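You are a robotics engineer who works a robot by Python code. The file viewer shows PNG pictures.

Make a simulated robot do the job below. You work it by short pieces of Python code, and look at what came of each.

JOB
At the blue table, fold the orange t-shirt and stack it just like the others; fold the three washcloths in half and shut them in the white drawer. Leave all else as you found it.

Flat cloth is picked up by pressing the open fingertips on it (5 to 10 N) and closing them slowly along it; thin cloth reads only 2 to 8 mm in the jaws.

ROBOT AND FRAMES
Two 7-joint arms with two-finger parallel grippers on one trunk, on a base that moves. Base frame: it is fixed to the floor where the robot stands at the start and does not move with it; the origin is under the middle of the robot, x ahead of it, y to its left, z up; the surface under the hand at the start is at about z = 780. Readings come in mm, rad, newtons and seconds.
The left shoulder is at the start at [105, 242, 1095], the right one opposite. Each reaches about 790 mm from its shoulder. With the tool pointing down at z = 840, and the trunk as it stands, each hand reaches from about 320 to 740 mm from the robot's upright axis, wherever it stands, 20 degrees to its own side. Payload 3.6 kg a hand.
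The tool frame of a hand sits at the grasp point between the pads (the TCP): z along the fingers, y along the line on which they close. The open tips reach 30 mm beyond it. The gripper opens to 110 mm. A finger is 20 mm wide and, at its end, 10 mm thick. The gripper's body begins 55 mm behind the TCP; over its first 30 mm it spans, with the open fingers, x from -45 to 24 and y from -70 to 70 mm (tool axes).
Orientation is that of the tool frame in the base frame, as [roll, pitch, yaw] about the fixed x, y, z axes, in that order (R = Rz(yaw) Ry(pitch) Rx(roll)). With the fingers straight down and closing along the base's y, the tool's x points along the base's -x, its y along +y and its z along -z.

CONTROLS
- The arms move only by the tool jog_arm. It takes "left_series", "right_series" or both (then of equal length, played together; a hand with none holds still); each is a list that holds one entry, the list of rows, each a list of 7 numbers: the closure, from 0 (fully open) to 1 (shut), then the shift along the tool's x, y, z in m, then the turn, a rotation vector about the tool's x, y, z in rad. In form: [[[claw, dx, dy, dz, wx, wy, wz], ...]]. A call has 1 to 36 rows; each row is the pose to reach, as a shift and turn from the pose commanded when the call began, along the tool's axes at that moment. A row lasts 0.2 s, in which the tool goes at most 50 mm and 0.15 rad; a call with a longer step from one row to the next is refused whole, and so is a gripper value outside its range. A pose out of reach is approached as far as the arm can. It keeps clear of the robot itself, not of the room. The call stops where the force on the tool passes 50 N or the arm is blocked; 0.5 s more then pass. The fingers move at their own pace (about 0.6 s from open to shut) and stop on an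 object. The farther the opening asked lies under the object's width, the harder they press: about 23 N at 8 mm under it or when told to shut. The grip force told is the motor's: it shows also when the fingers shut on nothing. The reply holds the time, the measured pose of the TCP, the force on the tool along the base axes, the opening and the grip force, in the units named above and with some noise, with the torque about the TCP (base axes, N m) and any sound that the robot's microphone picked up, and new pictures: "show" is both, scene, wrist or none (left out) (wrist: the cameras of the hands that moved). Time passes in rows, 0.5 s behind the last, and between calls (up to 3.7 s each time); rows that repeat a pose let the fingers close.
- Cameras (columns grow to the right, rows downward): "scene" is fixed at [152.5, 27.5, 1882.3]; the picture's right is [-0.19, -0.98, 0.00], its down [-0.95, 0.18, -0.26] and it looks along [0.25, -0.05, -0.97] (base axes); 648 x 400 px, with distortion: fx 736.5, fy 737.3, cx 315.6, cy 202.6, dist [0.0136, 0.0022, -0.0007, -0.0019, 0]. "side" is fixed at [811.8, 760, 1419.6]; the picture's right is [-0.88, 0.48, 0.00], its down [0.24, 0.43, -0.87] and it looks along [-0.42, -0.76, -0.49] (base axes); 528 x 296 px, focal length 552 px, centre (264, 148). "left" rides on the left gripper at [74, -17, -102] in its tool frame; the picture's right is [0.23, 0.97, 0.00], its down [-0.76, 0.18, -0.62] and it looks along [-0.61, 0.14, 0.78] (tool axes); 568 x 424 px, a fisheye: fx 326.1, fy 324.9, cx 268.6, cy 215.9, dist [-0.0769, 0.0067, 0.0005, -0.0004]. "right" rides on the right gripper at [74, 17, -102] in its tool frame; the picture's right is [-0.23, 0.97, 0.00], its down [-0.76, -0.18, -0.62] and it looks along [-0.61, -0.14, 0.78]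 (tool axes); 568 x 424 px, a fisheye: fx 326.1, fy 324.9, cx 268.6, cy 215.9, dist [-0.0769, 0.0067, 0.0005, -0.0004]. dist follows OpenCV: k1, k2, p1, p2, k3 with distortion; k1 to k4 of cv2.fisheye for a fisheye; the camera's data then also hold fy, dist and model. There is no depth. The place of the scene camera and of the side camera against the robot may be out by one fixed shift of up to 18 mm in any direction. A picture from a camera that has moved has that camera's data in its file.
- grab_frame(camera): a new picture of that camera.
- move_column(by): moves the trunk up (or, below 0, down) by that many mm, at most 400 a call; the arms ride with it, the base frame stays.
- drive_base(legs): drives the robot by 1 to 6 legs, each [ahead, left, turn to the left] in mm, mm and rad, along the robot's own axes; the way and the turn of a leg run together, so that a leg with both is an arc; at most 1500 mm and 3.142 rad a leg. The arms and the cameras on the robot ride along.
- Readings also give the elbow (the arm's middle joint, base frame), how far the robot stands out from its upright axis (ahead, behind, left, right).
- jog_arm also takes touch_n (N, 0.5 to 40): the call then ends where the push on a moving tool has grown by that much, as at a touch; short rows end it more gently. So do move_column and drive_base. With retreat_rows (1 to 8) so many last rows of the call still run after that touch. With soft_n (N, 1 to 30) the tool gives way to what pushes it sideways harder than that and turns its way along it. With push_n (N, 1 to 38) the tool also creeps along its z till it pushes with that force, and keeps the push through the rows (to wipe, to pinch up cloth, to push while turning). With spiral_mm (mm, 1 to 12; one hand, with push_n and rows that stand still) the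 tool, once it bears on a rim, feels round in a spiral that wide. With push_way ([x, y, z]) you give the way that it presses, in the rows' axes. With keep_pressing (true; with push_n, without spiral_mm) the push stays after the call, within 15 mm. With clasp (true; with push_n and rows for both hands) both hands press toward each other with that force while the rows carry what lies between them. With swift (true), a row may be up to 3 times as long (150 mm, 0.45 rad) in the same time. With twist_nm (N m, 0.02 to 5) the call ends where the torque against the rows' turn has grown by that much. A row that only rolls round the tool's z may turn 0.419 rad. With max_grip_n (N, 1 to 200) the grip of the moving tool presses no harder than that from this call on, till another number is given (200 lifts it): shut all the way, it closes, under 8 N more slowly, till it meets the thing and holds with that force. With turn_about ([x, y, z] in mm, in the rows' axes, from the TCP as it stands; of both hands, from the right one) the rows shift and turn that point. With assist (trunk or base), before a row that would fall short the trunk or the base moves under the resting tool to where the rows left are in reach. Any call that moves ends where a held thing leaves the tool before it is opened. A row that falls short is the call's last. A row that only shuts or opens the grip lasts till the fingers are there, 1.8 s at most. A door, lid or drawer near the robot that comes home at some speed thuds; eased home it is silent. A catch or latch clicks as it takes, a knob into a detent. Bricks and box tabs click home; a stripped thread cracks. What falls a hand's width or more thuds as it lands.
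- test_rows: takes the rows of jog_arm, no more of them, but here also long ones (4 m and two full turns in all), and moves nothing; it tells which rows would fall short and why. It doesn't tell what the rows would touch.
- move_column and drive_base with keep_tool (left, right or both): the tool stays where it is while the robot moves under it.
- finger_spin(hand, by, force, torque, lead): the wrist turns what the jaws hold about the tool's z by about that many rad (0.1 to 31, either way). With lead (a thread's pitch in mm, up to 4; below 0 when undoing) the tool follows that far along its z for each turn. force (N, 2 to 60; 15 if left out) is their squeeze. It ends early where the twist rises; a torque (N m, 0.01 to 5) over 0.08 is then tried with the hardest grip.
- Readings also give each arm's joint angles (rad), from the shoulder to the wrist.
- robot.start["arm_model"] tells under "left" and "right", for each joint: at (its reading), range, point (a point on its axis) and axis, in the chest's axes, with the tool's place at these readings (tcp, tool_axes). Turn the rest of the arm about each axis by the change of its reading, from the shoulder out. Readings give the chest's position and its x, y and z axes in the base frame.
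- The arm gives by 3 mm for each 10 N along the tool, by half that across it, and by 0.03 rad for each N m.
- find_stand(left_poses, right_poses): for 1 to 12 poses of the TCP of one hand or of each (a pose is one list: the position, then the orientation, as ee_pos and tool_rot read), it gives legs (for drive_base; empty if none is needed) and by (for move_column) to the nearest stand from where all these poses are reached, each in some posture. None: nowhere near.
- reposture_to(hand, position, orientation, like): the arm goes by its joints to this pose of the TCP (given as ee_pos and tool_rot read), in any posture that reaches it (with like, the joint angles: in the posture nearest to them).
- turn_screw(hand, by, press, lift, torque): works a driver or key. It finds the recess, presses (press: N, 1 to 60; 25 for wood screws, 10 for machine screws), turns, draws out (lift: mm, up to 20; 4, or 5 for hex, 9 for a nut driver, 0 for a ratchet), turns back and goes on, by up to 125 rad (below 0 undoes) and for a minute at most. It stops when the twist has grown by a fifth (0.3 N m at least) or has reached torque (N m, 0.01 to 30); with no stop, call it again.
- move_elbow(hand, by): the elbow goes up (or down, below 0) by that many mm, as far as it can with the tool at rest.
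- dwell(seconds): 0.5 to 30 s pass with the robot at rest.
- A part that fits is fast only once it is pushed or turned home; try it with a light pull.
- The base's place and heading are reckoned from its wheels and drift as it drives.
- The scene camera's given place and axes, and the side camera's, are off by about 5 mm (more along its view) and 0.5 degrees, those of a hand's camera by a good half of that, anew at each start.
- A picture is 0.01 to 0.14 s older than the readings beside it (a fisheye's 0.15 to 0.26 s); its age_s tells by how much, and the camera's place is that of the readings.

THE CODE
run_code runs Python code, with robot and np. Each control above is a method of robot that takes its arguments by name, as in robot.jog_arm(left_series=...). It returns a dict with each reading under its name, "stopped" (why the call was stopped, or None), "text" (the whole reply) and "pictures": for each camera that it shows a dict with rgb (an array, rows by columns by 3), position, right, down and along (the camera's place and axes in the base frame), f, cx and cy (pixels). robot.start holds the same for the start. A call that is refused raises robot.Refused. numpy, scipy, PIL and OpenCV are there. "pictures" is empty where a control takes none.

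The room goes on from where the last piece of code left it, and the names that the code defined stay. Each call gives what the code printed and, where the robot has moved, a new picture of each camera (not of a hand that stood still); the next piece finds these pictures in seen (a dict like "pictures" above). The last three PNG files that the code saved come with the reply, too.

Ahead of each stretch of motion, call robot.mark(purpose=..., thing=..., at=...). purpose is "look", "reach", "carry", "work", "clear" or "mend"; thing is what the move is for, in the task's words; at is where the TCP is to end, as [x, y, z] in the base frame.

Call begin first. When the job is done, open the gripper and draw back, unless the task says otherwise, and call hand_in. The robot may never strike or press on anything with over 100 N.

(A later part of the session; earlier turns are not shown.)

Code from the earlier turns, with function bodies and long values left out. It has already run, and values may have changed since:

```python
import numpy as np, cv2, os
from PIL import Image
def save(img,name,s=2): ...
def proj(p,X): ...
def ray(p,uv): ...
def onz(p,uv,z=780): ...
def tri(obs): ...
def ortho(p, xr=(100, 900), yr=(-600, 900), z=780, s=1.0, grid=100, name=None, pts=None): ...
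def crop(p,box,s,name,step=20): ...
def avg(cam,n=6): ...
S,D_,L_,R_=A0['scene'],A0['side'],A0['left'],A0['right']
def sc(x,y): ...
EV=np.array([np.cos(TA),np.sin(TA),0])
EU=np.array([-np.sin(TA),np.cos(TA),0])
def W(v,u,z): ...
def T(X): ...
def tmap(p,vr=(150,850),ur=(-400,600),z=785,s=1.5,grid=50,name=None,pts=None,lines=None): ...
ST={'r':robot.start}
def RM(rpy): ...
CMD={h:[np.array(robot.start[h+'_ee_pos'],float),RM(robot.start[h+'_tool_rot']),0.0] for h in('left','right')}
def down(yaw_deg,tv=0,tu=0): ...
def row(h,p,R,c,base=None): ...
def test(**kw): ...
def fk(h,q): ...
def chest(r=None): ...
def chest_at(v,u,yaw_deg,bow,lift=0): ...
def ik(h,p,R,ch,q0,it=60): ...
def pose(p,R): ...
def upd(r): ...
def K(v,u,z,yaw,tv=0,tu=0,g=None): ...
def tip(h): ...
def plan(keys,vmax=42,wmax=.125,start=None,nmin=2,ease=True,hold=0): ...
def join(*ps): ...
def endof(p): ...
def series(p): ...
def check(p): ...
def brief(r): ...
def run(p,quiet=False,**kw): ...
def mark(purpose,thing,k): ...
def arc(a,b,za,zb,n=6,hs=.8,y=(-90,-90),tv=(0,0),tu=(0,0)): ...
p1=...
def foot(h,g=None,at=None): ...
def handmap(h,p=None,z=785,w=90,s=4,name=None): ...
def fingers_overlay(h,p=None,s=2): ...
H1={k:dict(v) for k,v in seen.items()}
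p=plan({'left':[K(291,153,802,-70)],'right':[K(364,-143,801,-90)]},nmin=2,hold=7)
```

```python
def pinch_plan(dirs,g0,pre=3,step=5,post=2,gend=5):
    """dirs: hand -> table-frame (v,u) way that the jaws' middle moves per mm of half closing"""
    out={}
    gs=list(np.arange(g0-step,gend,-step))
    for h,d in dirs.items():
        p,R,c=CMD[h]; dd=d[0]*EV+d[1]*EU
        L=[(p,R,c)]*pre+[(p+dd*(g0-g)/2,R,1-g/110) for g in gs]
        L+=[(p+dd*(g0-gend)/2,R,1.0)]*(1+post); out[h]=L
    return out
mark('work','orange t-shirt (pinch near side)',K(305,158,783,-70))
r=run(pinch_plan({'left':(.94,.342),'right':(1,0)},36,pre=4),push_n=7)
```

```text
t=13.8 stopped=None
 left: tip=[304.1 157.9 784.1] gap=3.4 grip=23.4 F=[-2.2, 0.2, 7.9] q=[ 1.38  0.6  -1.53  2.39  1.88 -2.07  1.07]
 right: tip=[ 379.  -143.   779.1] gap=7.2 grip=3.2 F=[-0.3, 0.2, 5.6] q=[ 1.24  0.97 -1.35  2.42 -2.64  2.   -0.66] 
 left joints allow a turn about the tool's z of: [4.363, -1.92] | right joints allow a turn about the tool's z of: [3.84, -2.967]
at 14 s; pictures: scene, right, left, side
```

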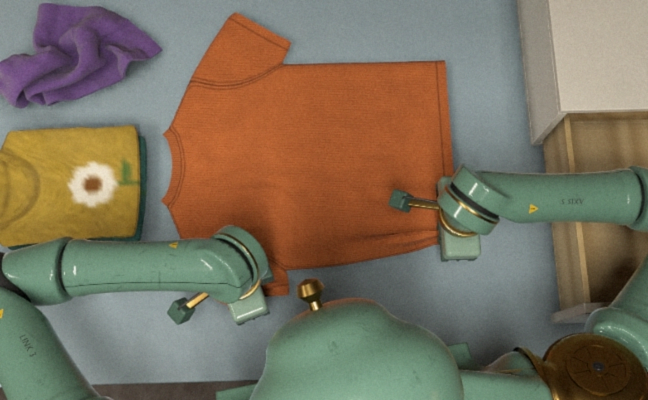

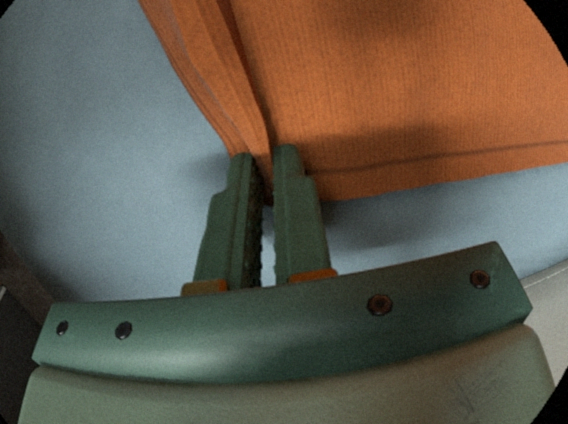

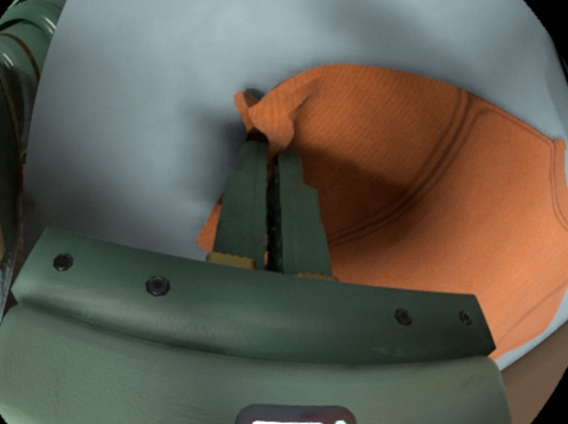

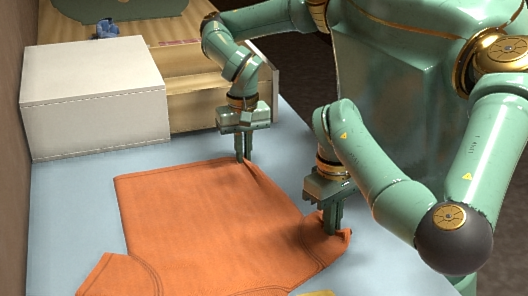

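```python
r=upd(robot.grab_frame(camera='right')); brief(r)
crop(r['pictures']['right'],(150,40,400,300),4,'c1.png')
crop(seen['left'],(150,40,400,300),4,'c2.png')
```

```text
Traceback (most recent call last):
  File "code14", line 2, in <module>
    r=upd(robot.grab_frame(camera='right')); brief(r)
                                             ~~~~~^^^
  File "code9", line 50, in brief
    s=f"t={r['time']} stopped={r['stopped']}"
           ~^^^^^^^^
KeyError: 'time'
at 14 s; pictures: none, as the robot has not moved
```

```python
print(r.keys())
crop(r['pictures']['right'],(150,40,400,300),4,'c1.png')
crop(seen['left'],(150,40,400,300),4,'c2.png')
r=upd(robot.dwell(seconds=.5)); brief(r)
```

```text
dict_keys(['stopped', 'text', 'taken', 'pictures'])
t=14.3 stopped=None
 left: tip=[304.2 157.9 784.1] gap=3.4 grip=23.0 F=[-2.2, 0.1, 7.0] q=[ 1.38  0.6  -1.53  2.39  1.88 -2.07  1.07]
 right: tip=[ 379.1 -143.   779.1] gap=7.2 grip=3.2 F=[-0.3, 0.1, 6.1] q=[ 1.23  0.97 -1.35  2.42 -2.64  2.   -0.66]
at 14 s; pictures: scene, side, c1.png, c2.png
```

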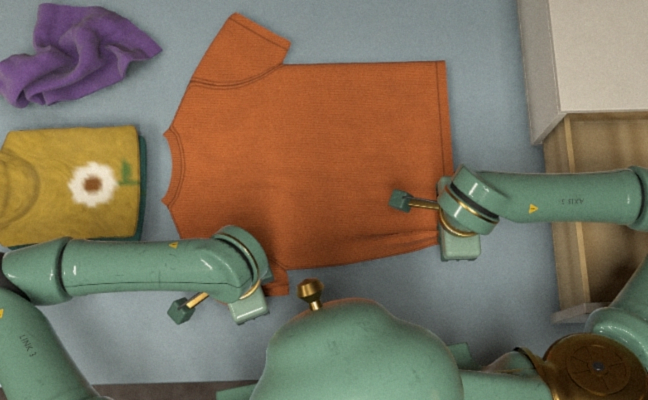

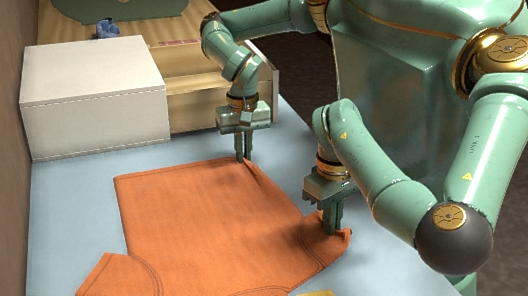

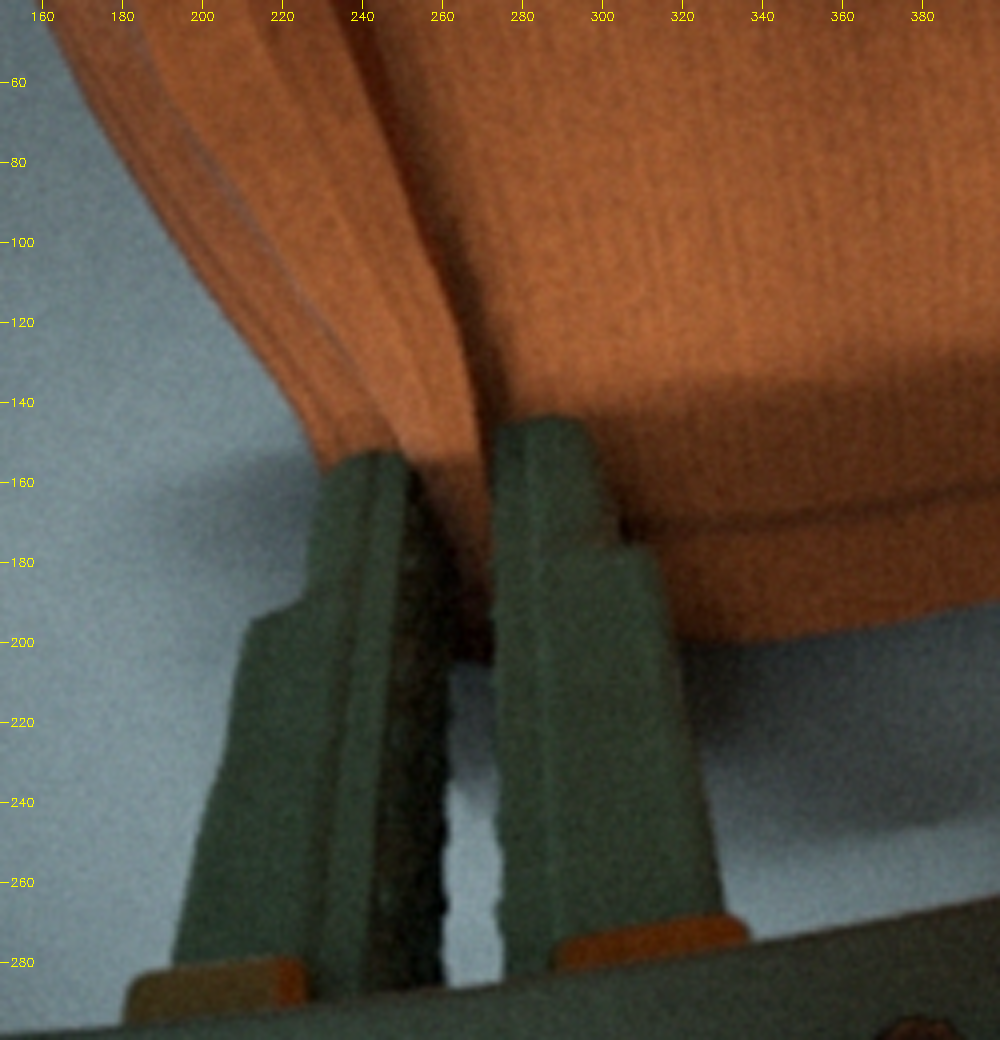

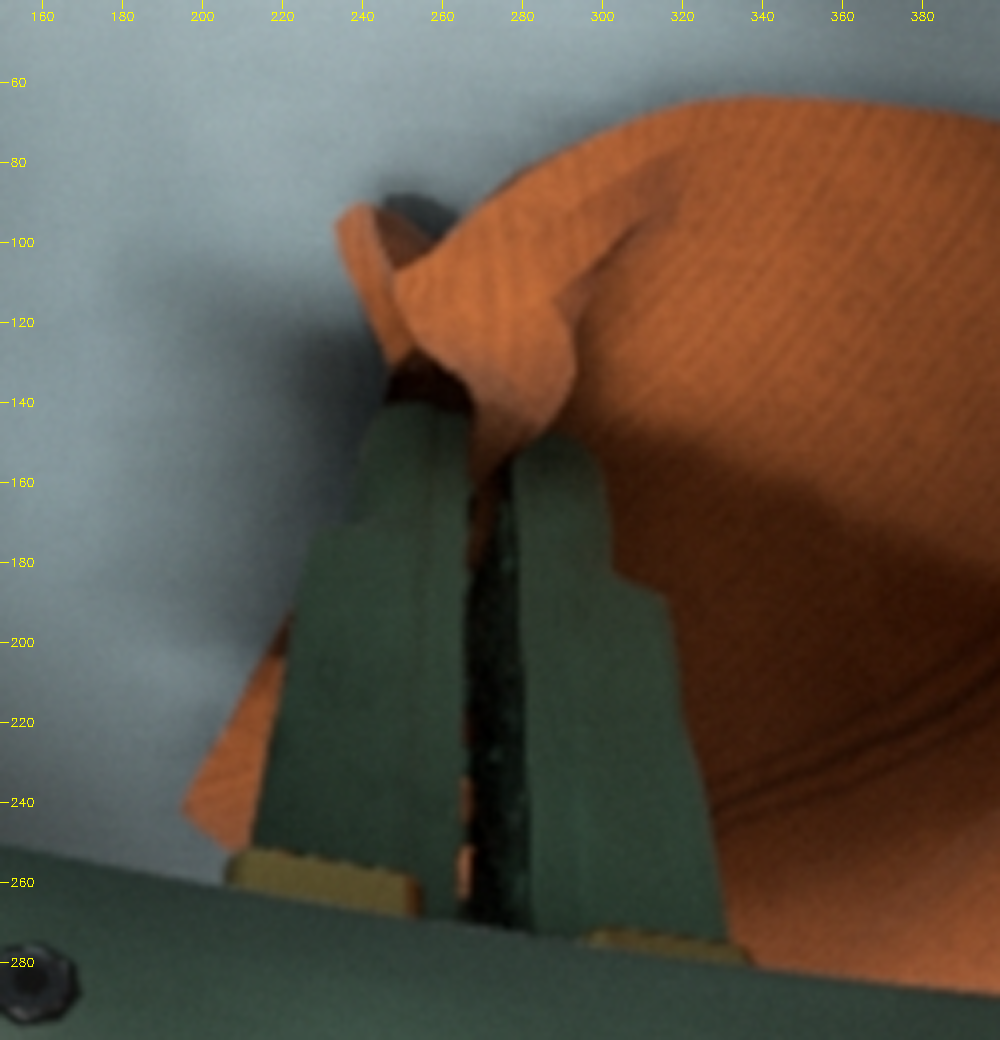

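```python
p=plan({'left':arc((304,158),(525,159),784,802,y=(-70,-105),tv=(0,-22),hs=.82),'right':arc((379,-143),(451,-146),780,797,tv=(0,-35),hs=.9)},vmax=28)
print(check(p))
mark('work','orange t-shirt (fold near side in)',K(525,159,802,-105,-22))
r=run(p)
```

```text
13 rows: every row is in reach
t=17.3 stopped=None
 left: tip=[526.1 160.  800.5] gap=3.4 grip=22.6 F=[0.3, 0.2, 0.4] q=[ 1.49  0.11 -1.25  0.96  2.35 -2.47 -0.18]
 right: tip=[ 452.  -145.3  794.2] gap=3.4 grip=22.5 F=[-0.1, 0.1, -0.3] q=[ 1.45  0.75 -1.43  1.61 -2.13  2.26 -1.34] 
 left joints allow a turn about the tool's z of: [2.967, -3.665] | right joints allow a turn about the tool's z of: [4.712, -1.745]
at 17 s; pictures: scene, right, left, side
```

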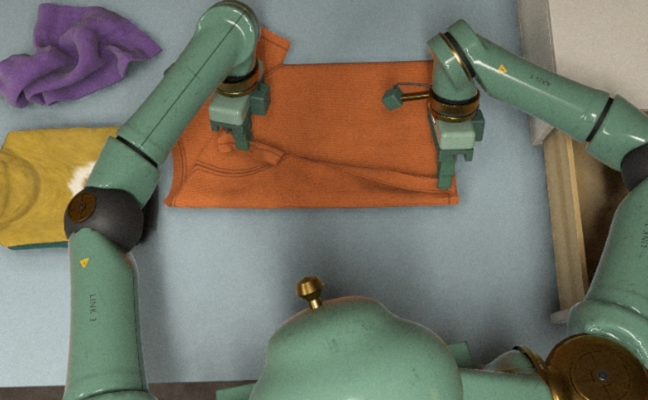

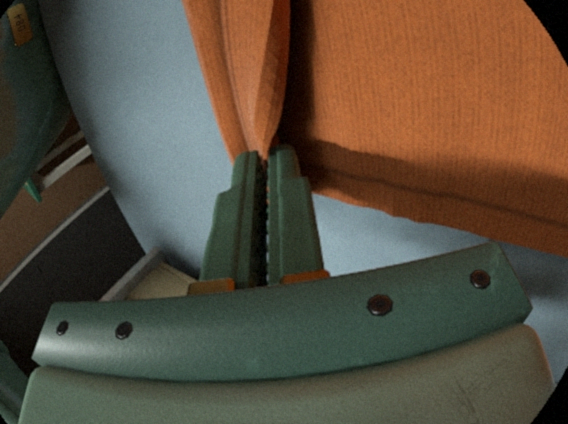

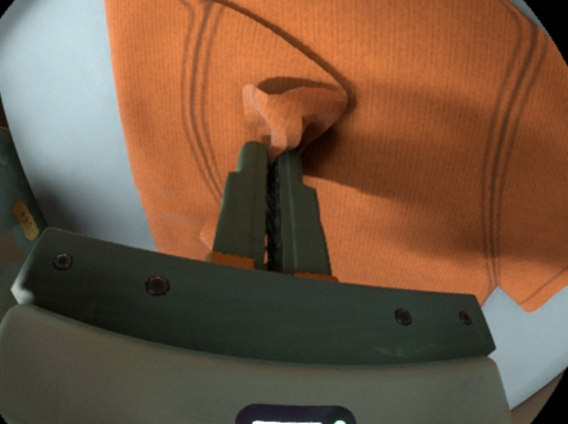

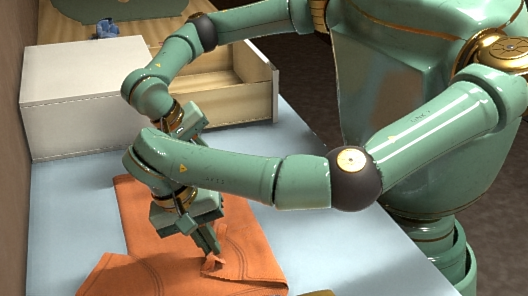

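```python
SOFF=5*EU   # scene camera offset found against the hand cameras
def scene(n=3):
    p=avg('scene',n); p['position']=p['position']+SOFF; return p
Sx=scene()
tmap(Sx,vr=(330,800),ur=(-230,330),z=786,s=2.6,name='c1.png')
crop(avg('side',3),(60,130,340,296),5,'c2.png')
```

```text
at 17 s; pictures: c1.png, c2.png
```

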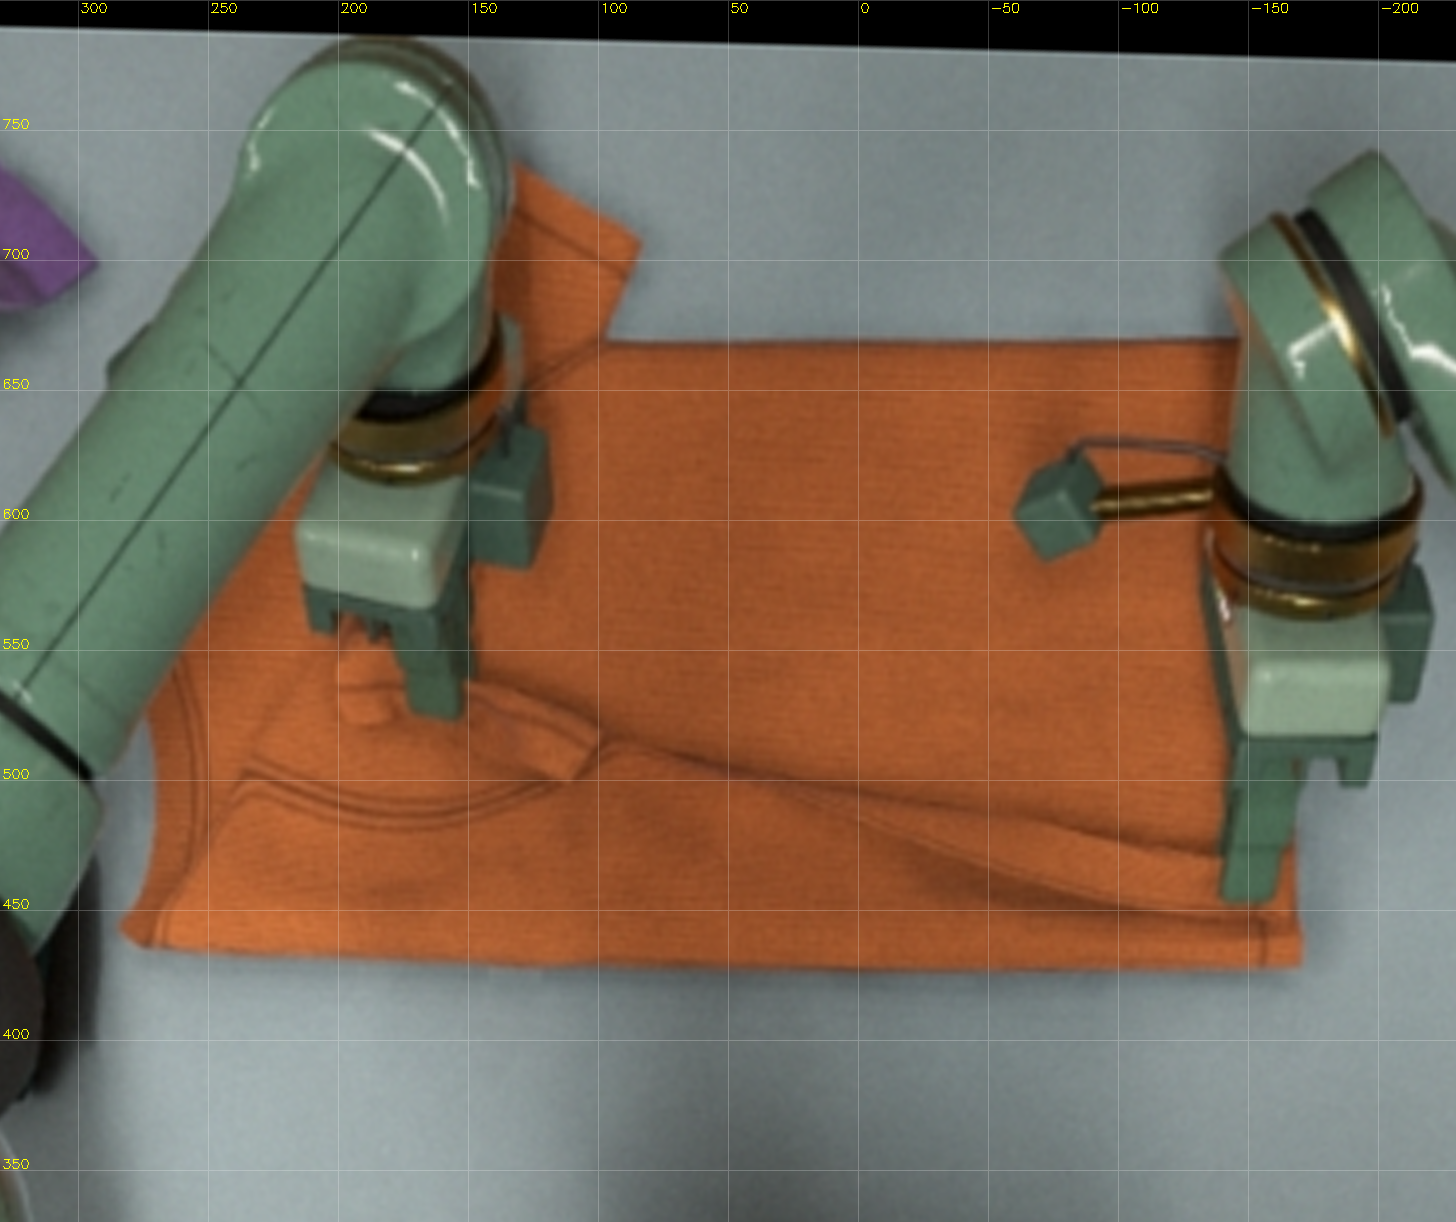

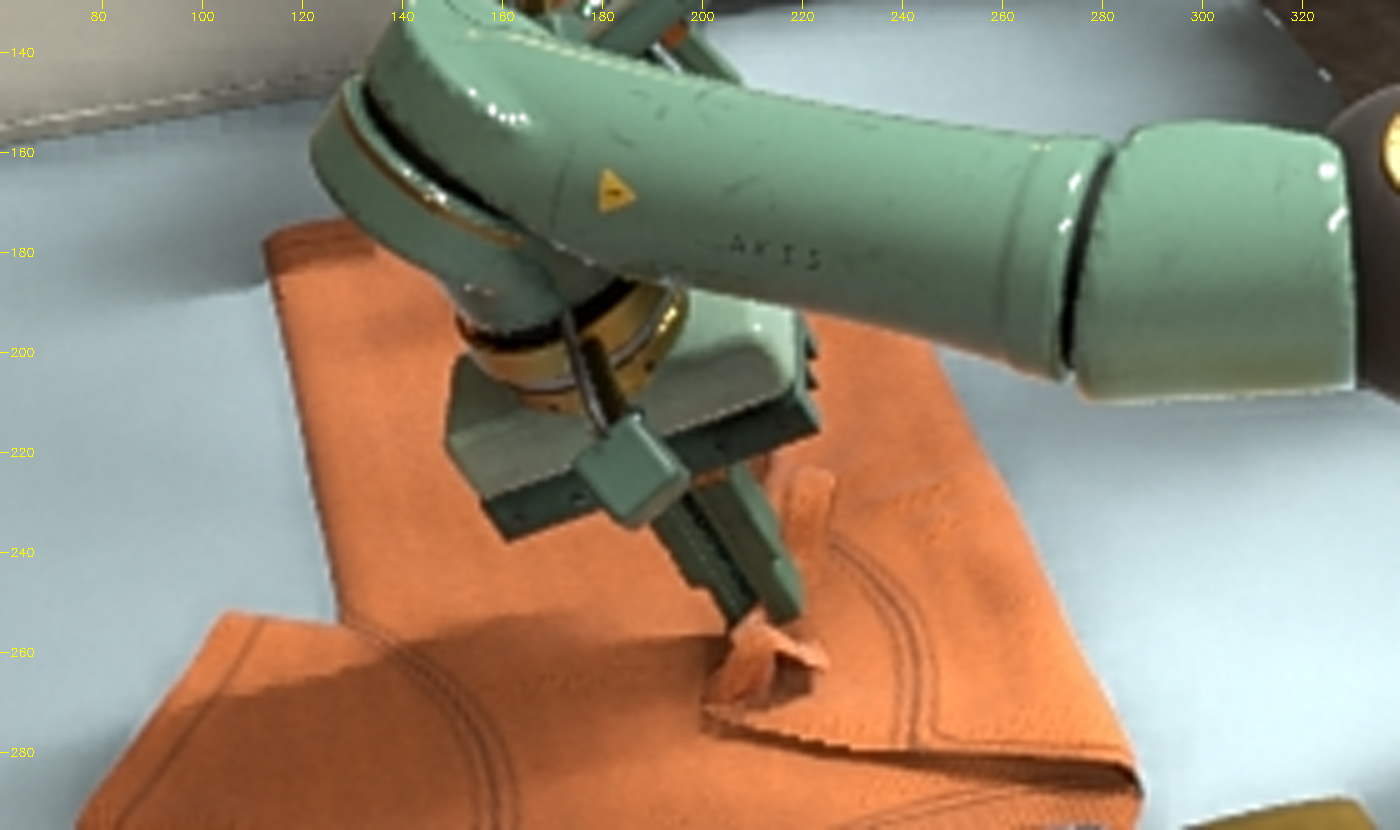

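```python
p=plan({'left':[K(480,159,845,-100,-15),K(420,158,862,-95,-10),K(465,159,838,-100,-16),K(496,160,801,-105,-24)],
        'right':[K(436,-146,805,-90,-30),K(412,-146,808,-90,-26),K(424,-147,803,-90,-32),K(432,-147,796,-90,-38)]},vmax=30)
print(check(p))
mark('mend','orange t-shirt (set near fold to the reference width)',K(496,160,801,-105,-24))
r=run(p)
tmap(scene(),vr=(330,800),ur=(-230,330),z=786,s=2.6,name='c1.png')
```

```text
9 rows: every row is in reach
t=19.6 stopped=None
 left: tip=[495.4 160.3 800.9] gap=3.4 grip=22.6 F=[-0.4, 0.3, 0.6] q=[ 1.48  0.19 -1.3   1.15  2.44 -2.48 -0.07]
 right: tip=[ 431.9 -147.2  796.2] gap=3.4 grip=21.6 F=[-0.4, 0.0, 0.0] q=[ 1.43  0.77 -1.43  1.66 -2.1   2.27 -1.31] 
 left joints allow a turn about the tool's z of: [3.142, -3.665] | right joints allow a turn about the tool's z of: [4.712, -1.745]
at 20 s; pictures: scene, right, left, side, c1.png
```

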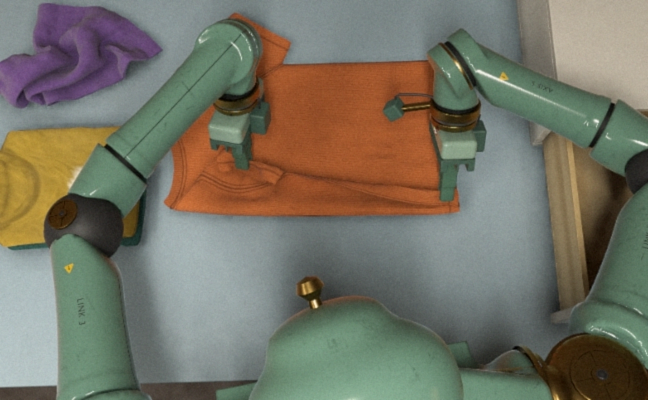

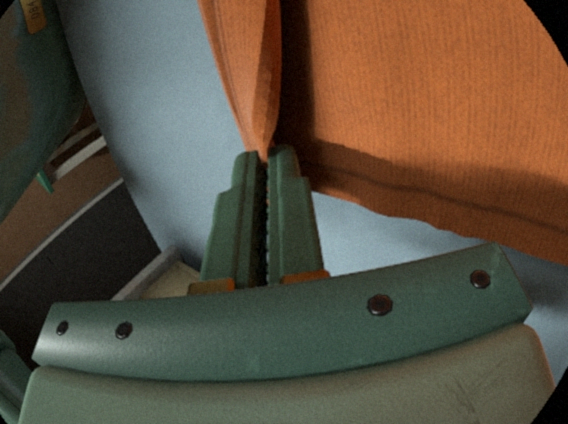

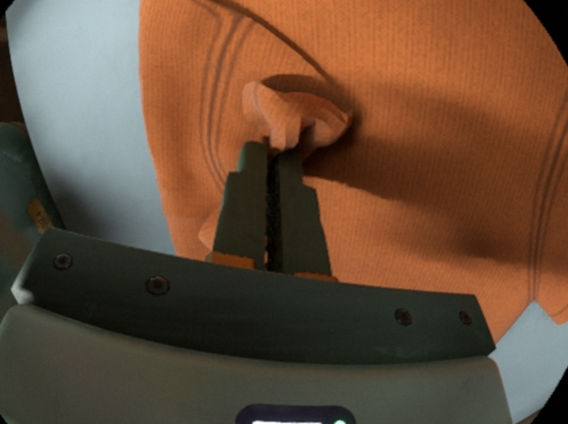

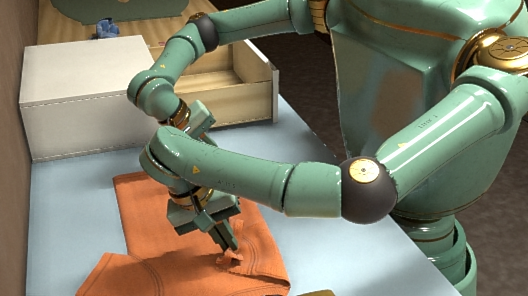

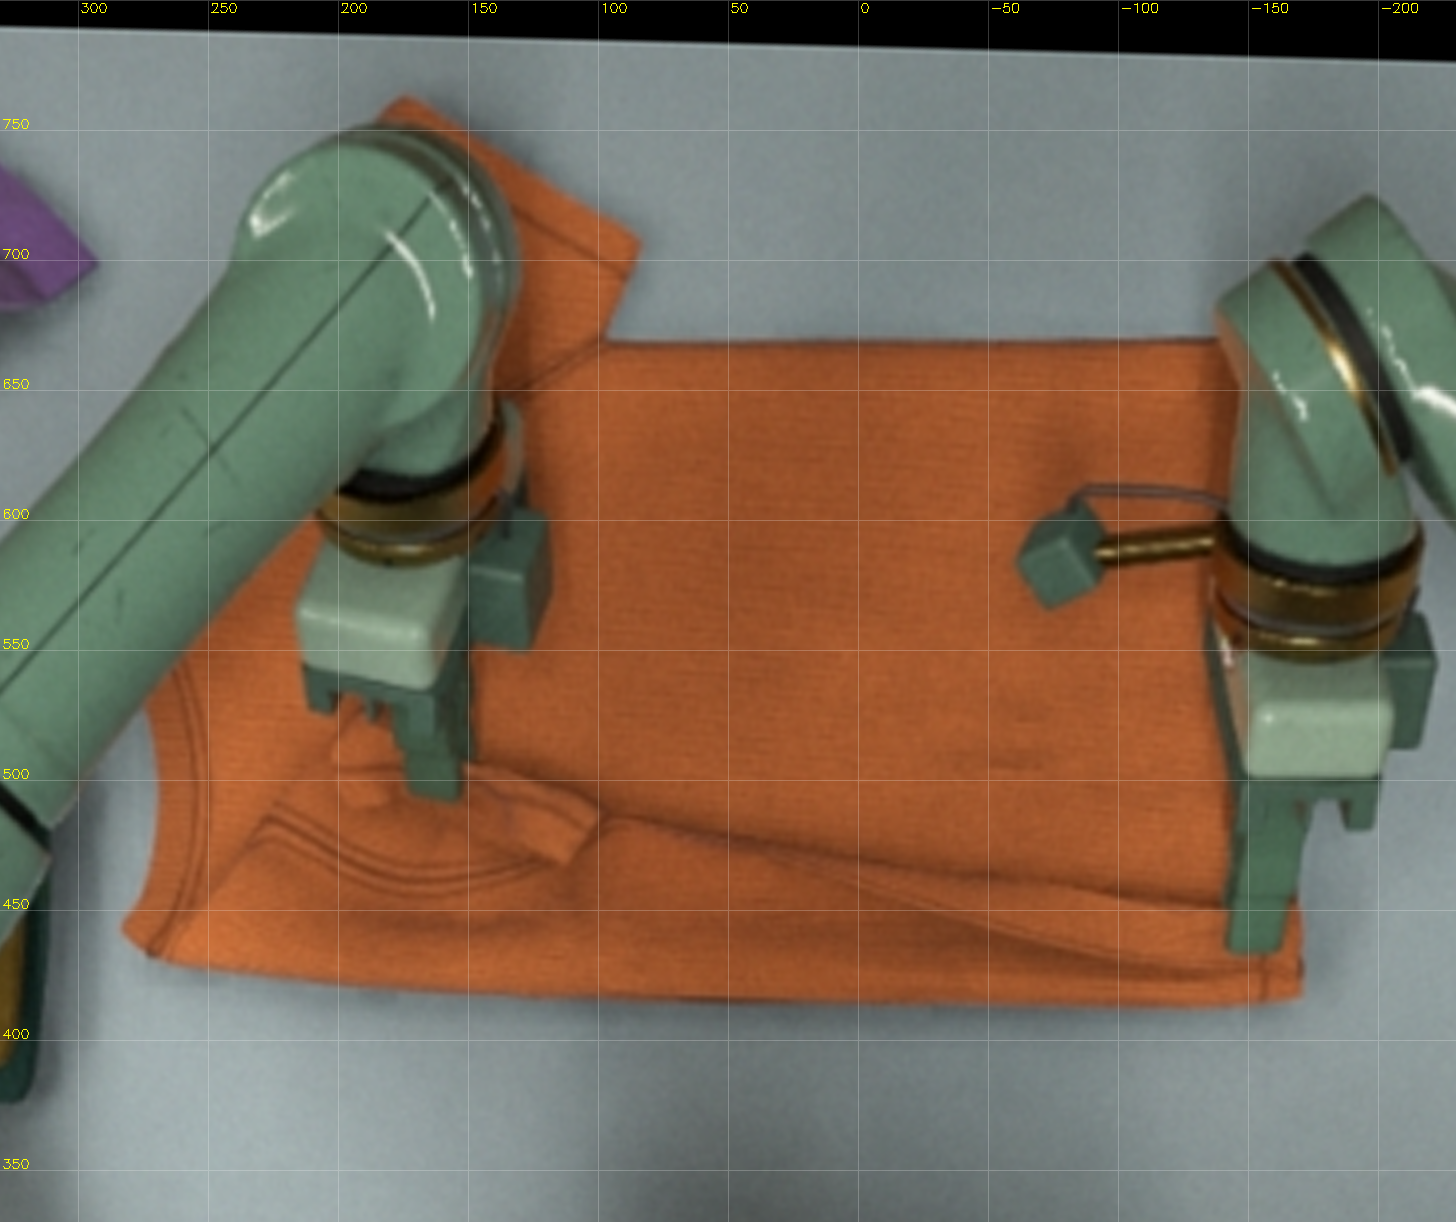

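```python
a=plan({'left':[K(497,160,802,-105,-24,g=18)],'right':[K(433,-147,798,-90,-38,g=18)]},nmin=2)
b=plan({'left':[K(545,157,803,-102,-14,g=18),K(575,152,860,-105,0,g=36)],'right':[K(480,-147,799,-90,-32,g=18),K(530,-145,860,-90,-8,g=36)]},start=endof(a),vmax=30)
p=join(a,b); print(check(p))
mark('clear','orange t-shirt',K(575,152,860,-105,0))
r=run(p)
tmap(scene(),vr=(330,800),ur=(-230,330),z=786,s=2.6,name='c1.png')
```

```text
8 rows: every row is in reach
t=21.7 stopped=None
 left: tip=[575.4 151.9 859.7] gap=36.6 grip=0.1 F=[0.1, 0.2, -0.4] q=[ 1.51  0.17 -1.11  1.24  2.02 -2.34 -0.18]
 right: tip=[ 530.2 -145.8  860.2] gap=36.6 grip=0.2 F=[0.1, -0.1, -0.2] q=[ 1.61  0.81 -1.35  1.77 -2.31  2.15 -1.21] 
 left joints allow a turn about the tool's z of: [2.967, -3.84] | right joints allow a turn about the tool's z of: [4.538, -1.92]
at 22 s; pictures: scene, right, left, side, c1.png
```

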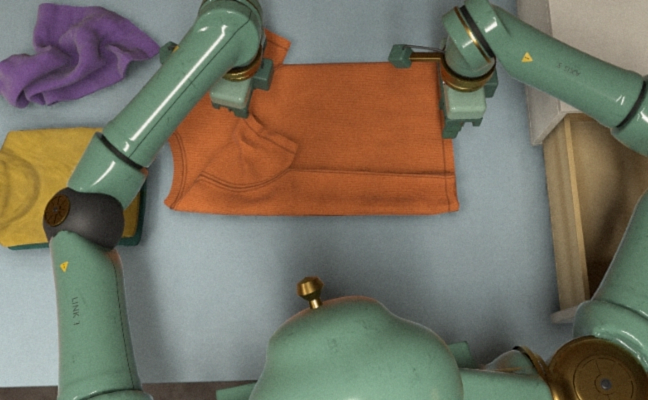

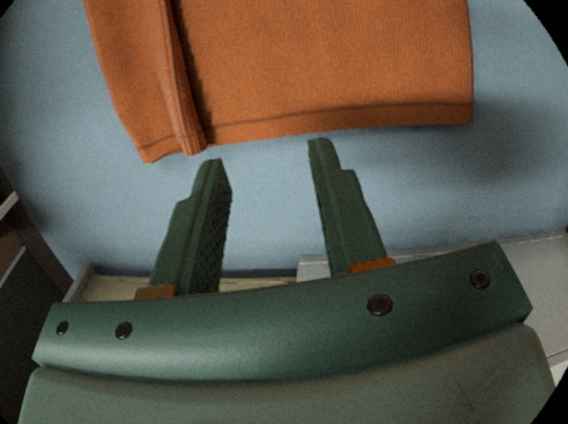

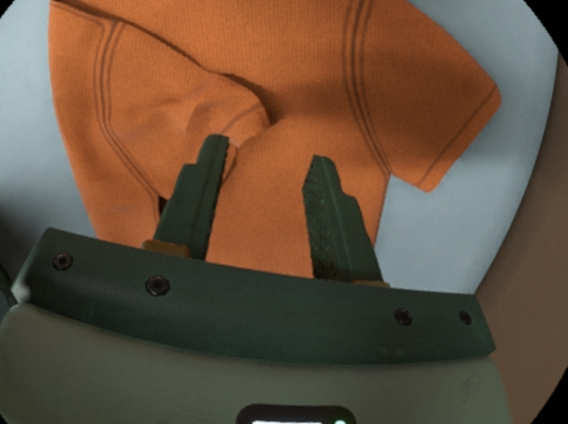

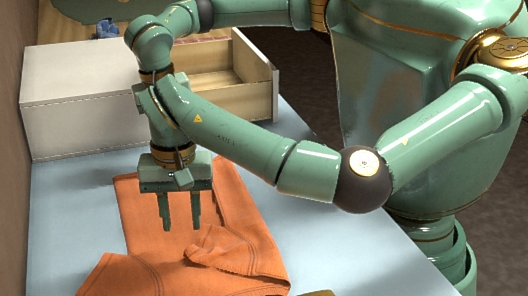

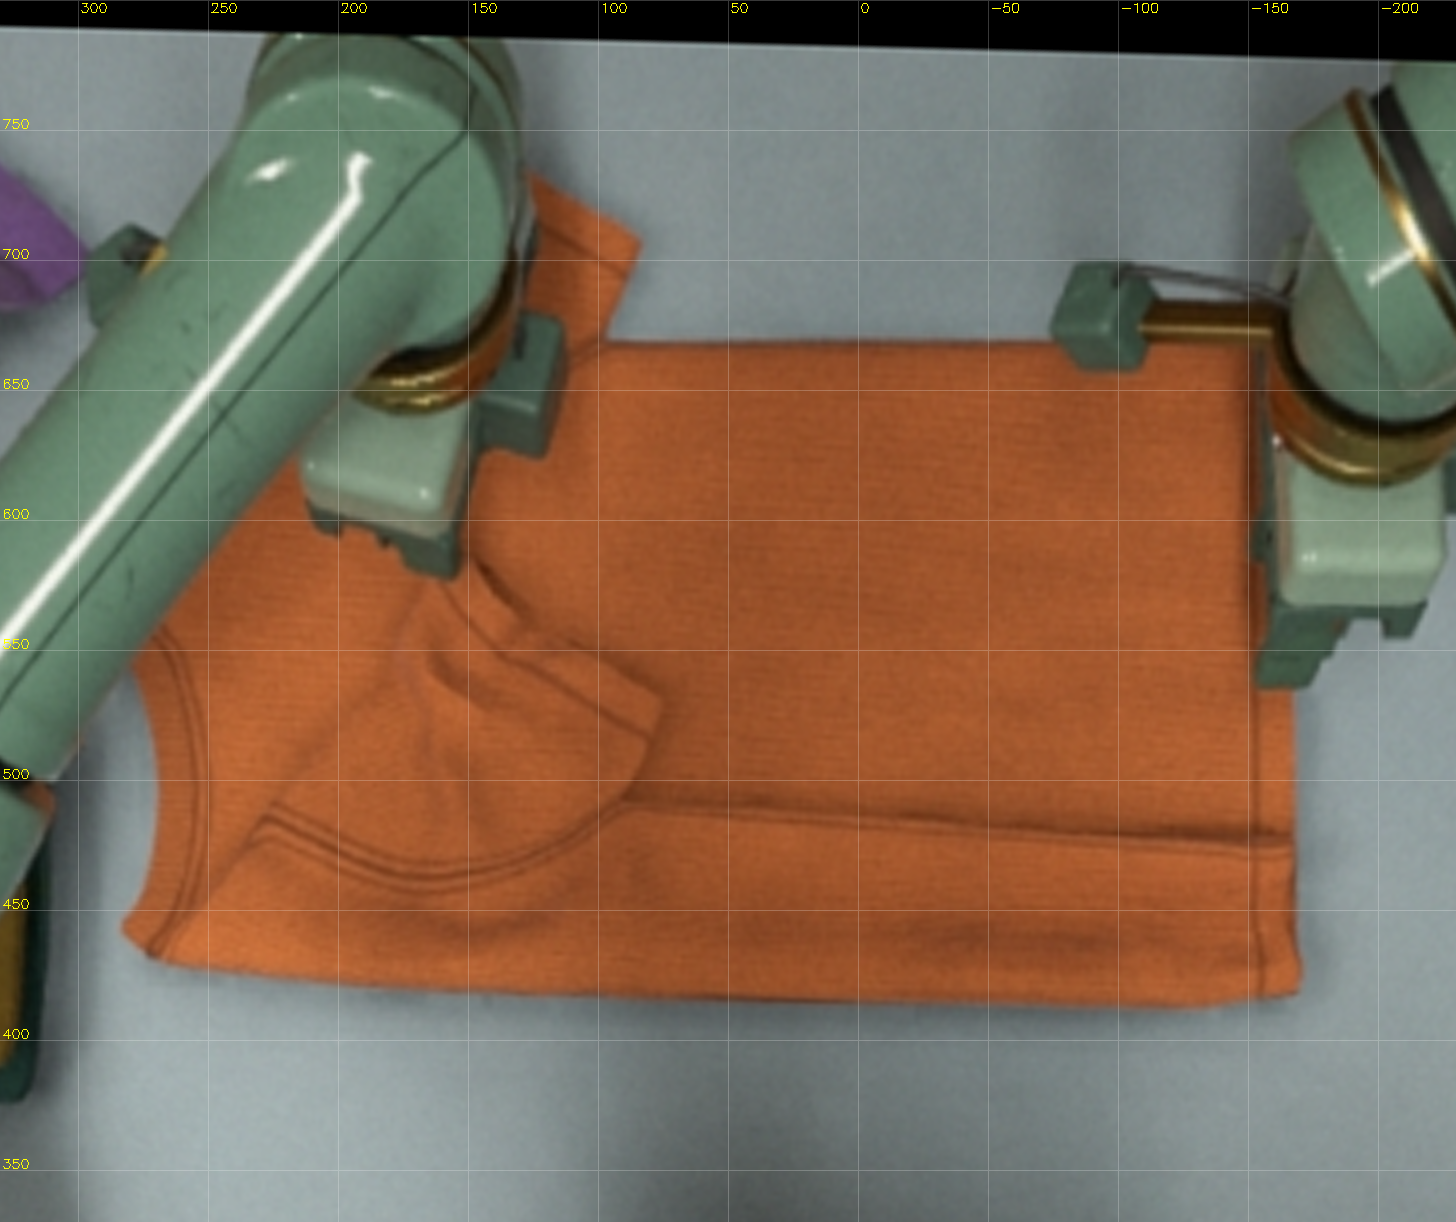

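```python
mark('reach','orange t-shirt (far sleeve and hem corner)',CMD['left'][0])
r=upd(robot.drive_base(legs=[[0,0,-0.295]],keep_tool='both')); brief(r)
print(r['robot x, y, heading'],r['chest position'])
p1=plan({'left':[K(670,152,835,-108),K(711,153,810,-110)],'right':[K(610,-145,830,-90),K(640,-144,806,-90)]})
p2=plan({'left':[K(713,153,784,-110)],'right':[K(640,-144,779,-90)]},start=endof(p1))
print(check(join(p1,p2)))
```

```text
t=24.8 stopped=None
 left: tip=[576.4 148.9 859.8] gap=36.6 grip=0.1 F=[-0.3, 0.2, 0.1] q=[ 1.44  0.7  -1.09  1.66  2.15 -2.31  0.02]
 right: tip=[ 529.  -148.2  859.9] gap=36.6 grip=0.0 F=[0.2, 0.0, -0.1] q=[ 1.68  0.3  -1.43  1.38 -2.34  2.14 -1.37] 
 
[2.2, -7.0, -0.298] [81.7, -25.3, 1099.7]
7 rows: every row is in reach
at 25 s; pictures: scene, left, side
```

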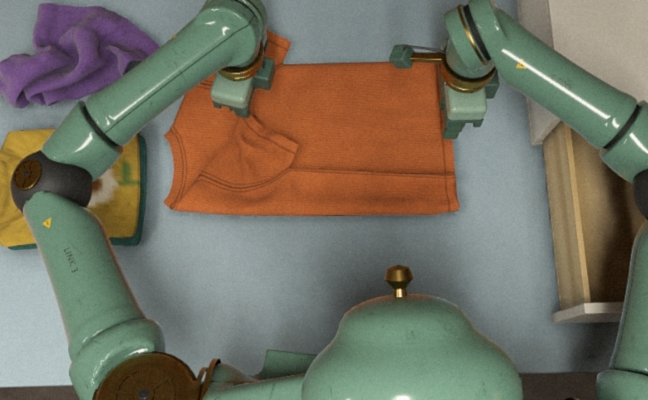

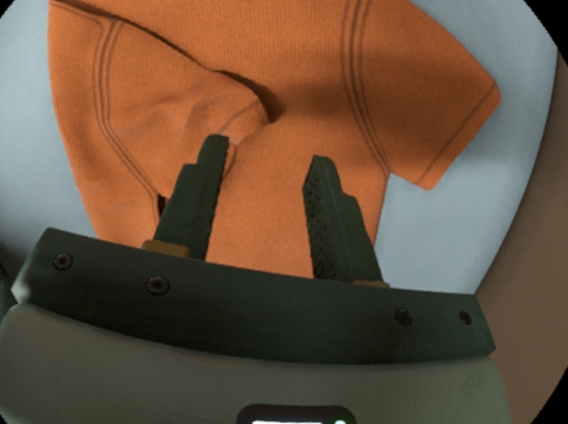

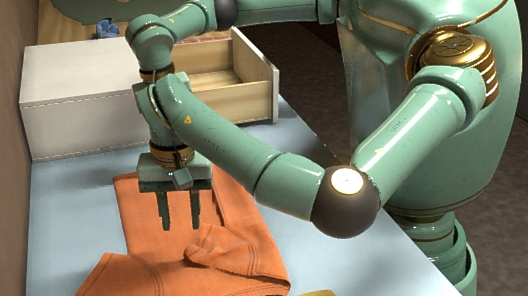

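```python
Lc=avg('left',2); Rc_=avg('right',2)
a=tmap(Lc,vr=(620,800),ur=(50,230),z=786,s=4,grid=20); b=tmap(Rc_,vr=(540,720),ur=(-230,-50),z=782,s=4,grid=20)
Image.fromarray(np.hstack([a,b])).save('c1.png')
```

```text
at 25 s; pictures: c1.png
```

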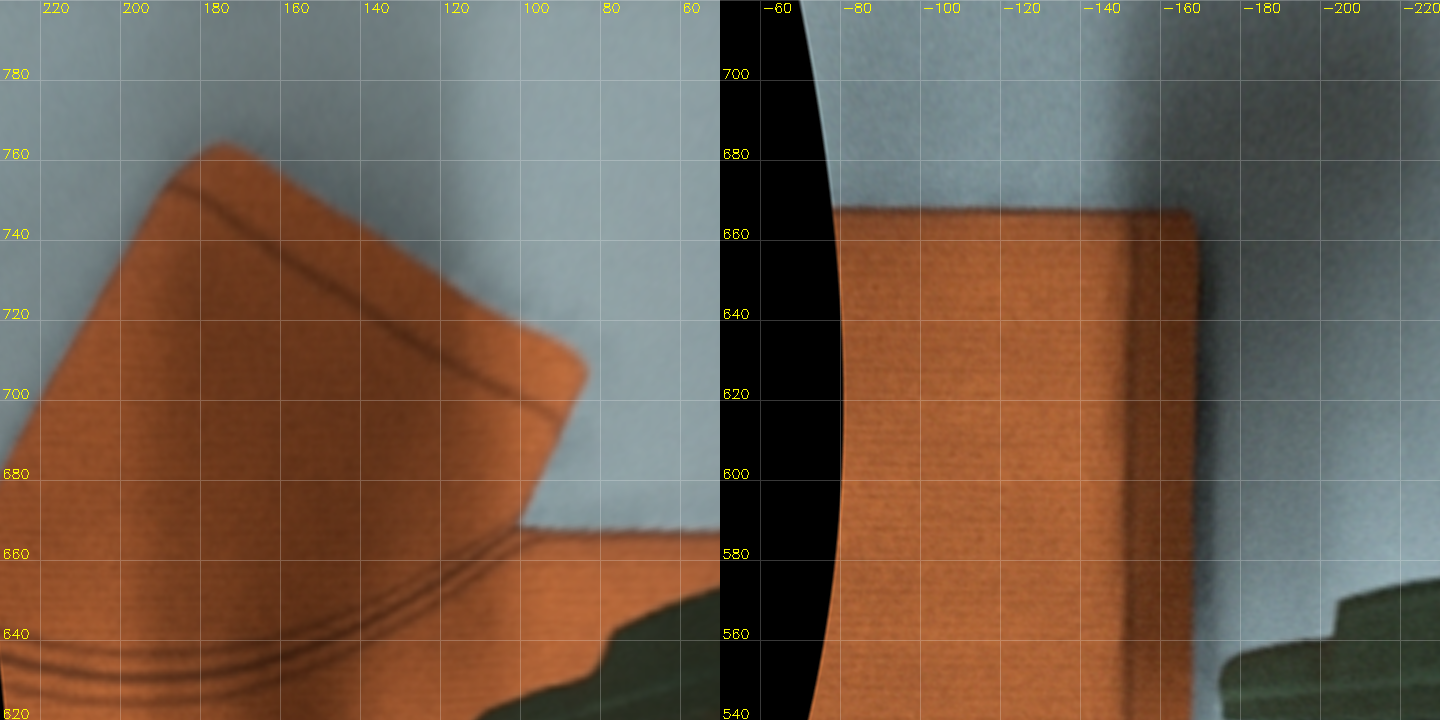

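```python
p=plan({'left':[K(675,151,838,-108),K(712,151,803,-110),K(715,151,788,-110)],'right':[K(610,-147,832,-90),K(636,-147,798,-90),K(639,-147,783,-90)]},vmax=36)
print(check(p))
mark('reach','orange t-shirt (far sleeve and hem corner)',K(715,151,784,-110))
r=run(p,touch_n=None) if False else run(p)
mark('work','orange t-shirt (pinch far side)',K(701,156,784,-110))
r=run(pinch_plan({'left':(-.94,.342),'right':(-1,0)},36,pre=4),push_n=7)
```

```text
6 rows: every row is in reach
t=26.7 stopped=None
 left: tip=[715.1 151.3 788.1] gap=33.6 grip=0.1 F=[0.2, 0.1, 0.4] q=[ 1.49  0.25 -0.94  0.61  1.59 -1.97 -0.89]
 right: tip=[ 638.7 -146.   783.2] gap=36.6 grip=0.1 F=[0.3, 0.2, 0.2] q=[ 1.6   0.   -1.45  0.67 -2.35  1.79 -1.6 ] 
 left joints allow a turn about the tool's z of: [2.094, -3.84] | right joints allow a turn about the tool's z of: [4.712, -1.396]
t=34.4 stopped=None
 left: tip=[700.4 156.2 786.2] gap=3.6 grip=21.5 F=[1.5, -0.4, 7.0] q=[ 1.42  0.34 -0.93  0.82  1.64 -2.03 -0.77]
 right: tip=[ 623.7 -146.5  776.2] gap=6.8 grip=2.9 F=[1.0, 0.7, 8.9] q=[ 1.58  0.08 -1.46  0.83 -2.36  1.79 -1.52] 
 left joints allow a turn about the tool's z of: [2.094, -3.665] | right joints allow a turn about the tool's z of: [4.712, -1.571]
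at 34 s; pictures: scene, right, left, side
```

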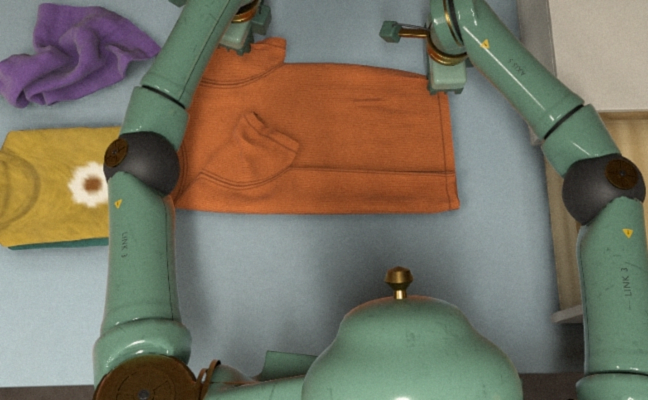

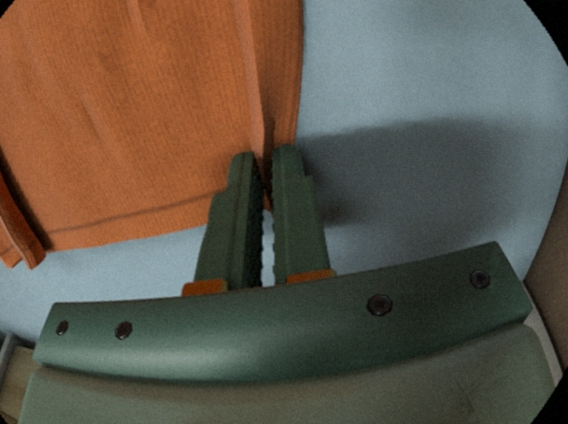

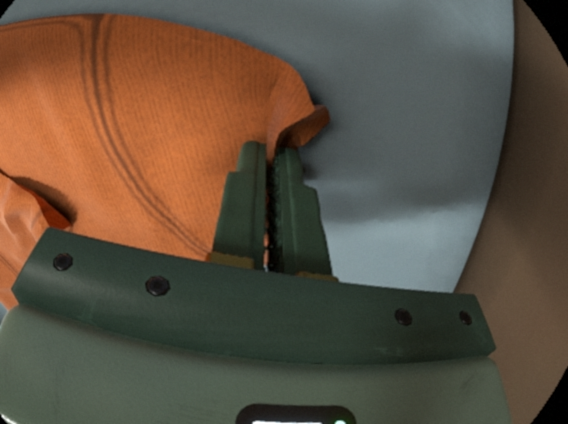

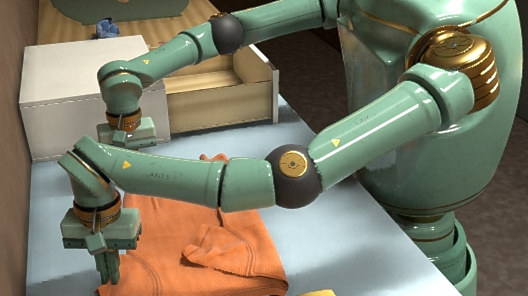

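```python
p=plan({'left':arc((700,156),(520,157),786,808,y=(-110,-75),tv=(0,30),hs=.72),'right':arc((624,-146),(582,-149),777,794,tv=(0,38),hs=.95)},vmax=28)
print(check(p))
mark('work','orange t-shirt (fold far side in)',K(520,157,808,-75,30))
r=run(p)
tmap(scene(),vr=(330,800),ur=(-230,330),z=786,s=2.6,name='c1.png')
```

```text
11 rows: every row is in reach
t=37.1 stopped=None
 left: tip=[519.8 156.4 805.9] gap=3.6 grip=21.8 F=[-0.2, -0.2, -0.1] q=[ 1.03  0.9  -1.06  2.3   1.31 -2.02  0.67]
 right: tip=[ 581.4 -149.3  790.1] gap=3.9 grip=23.3 F=[0.6, 0.5, 0.6] q=[ 1.69  0.45 -1.85  1.84 -2.86  1.39 -0.43] 
 left joints allow a turn about the tool's z of: [3.665, -3.316] | right joints allow a turn about the tool's z of: [3.316, -3.316]
at 37 s; pictures: scene, right, left, side, c1.png
```

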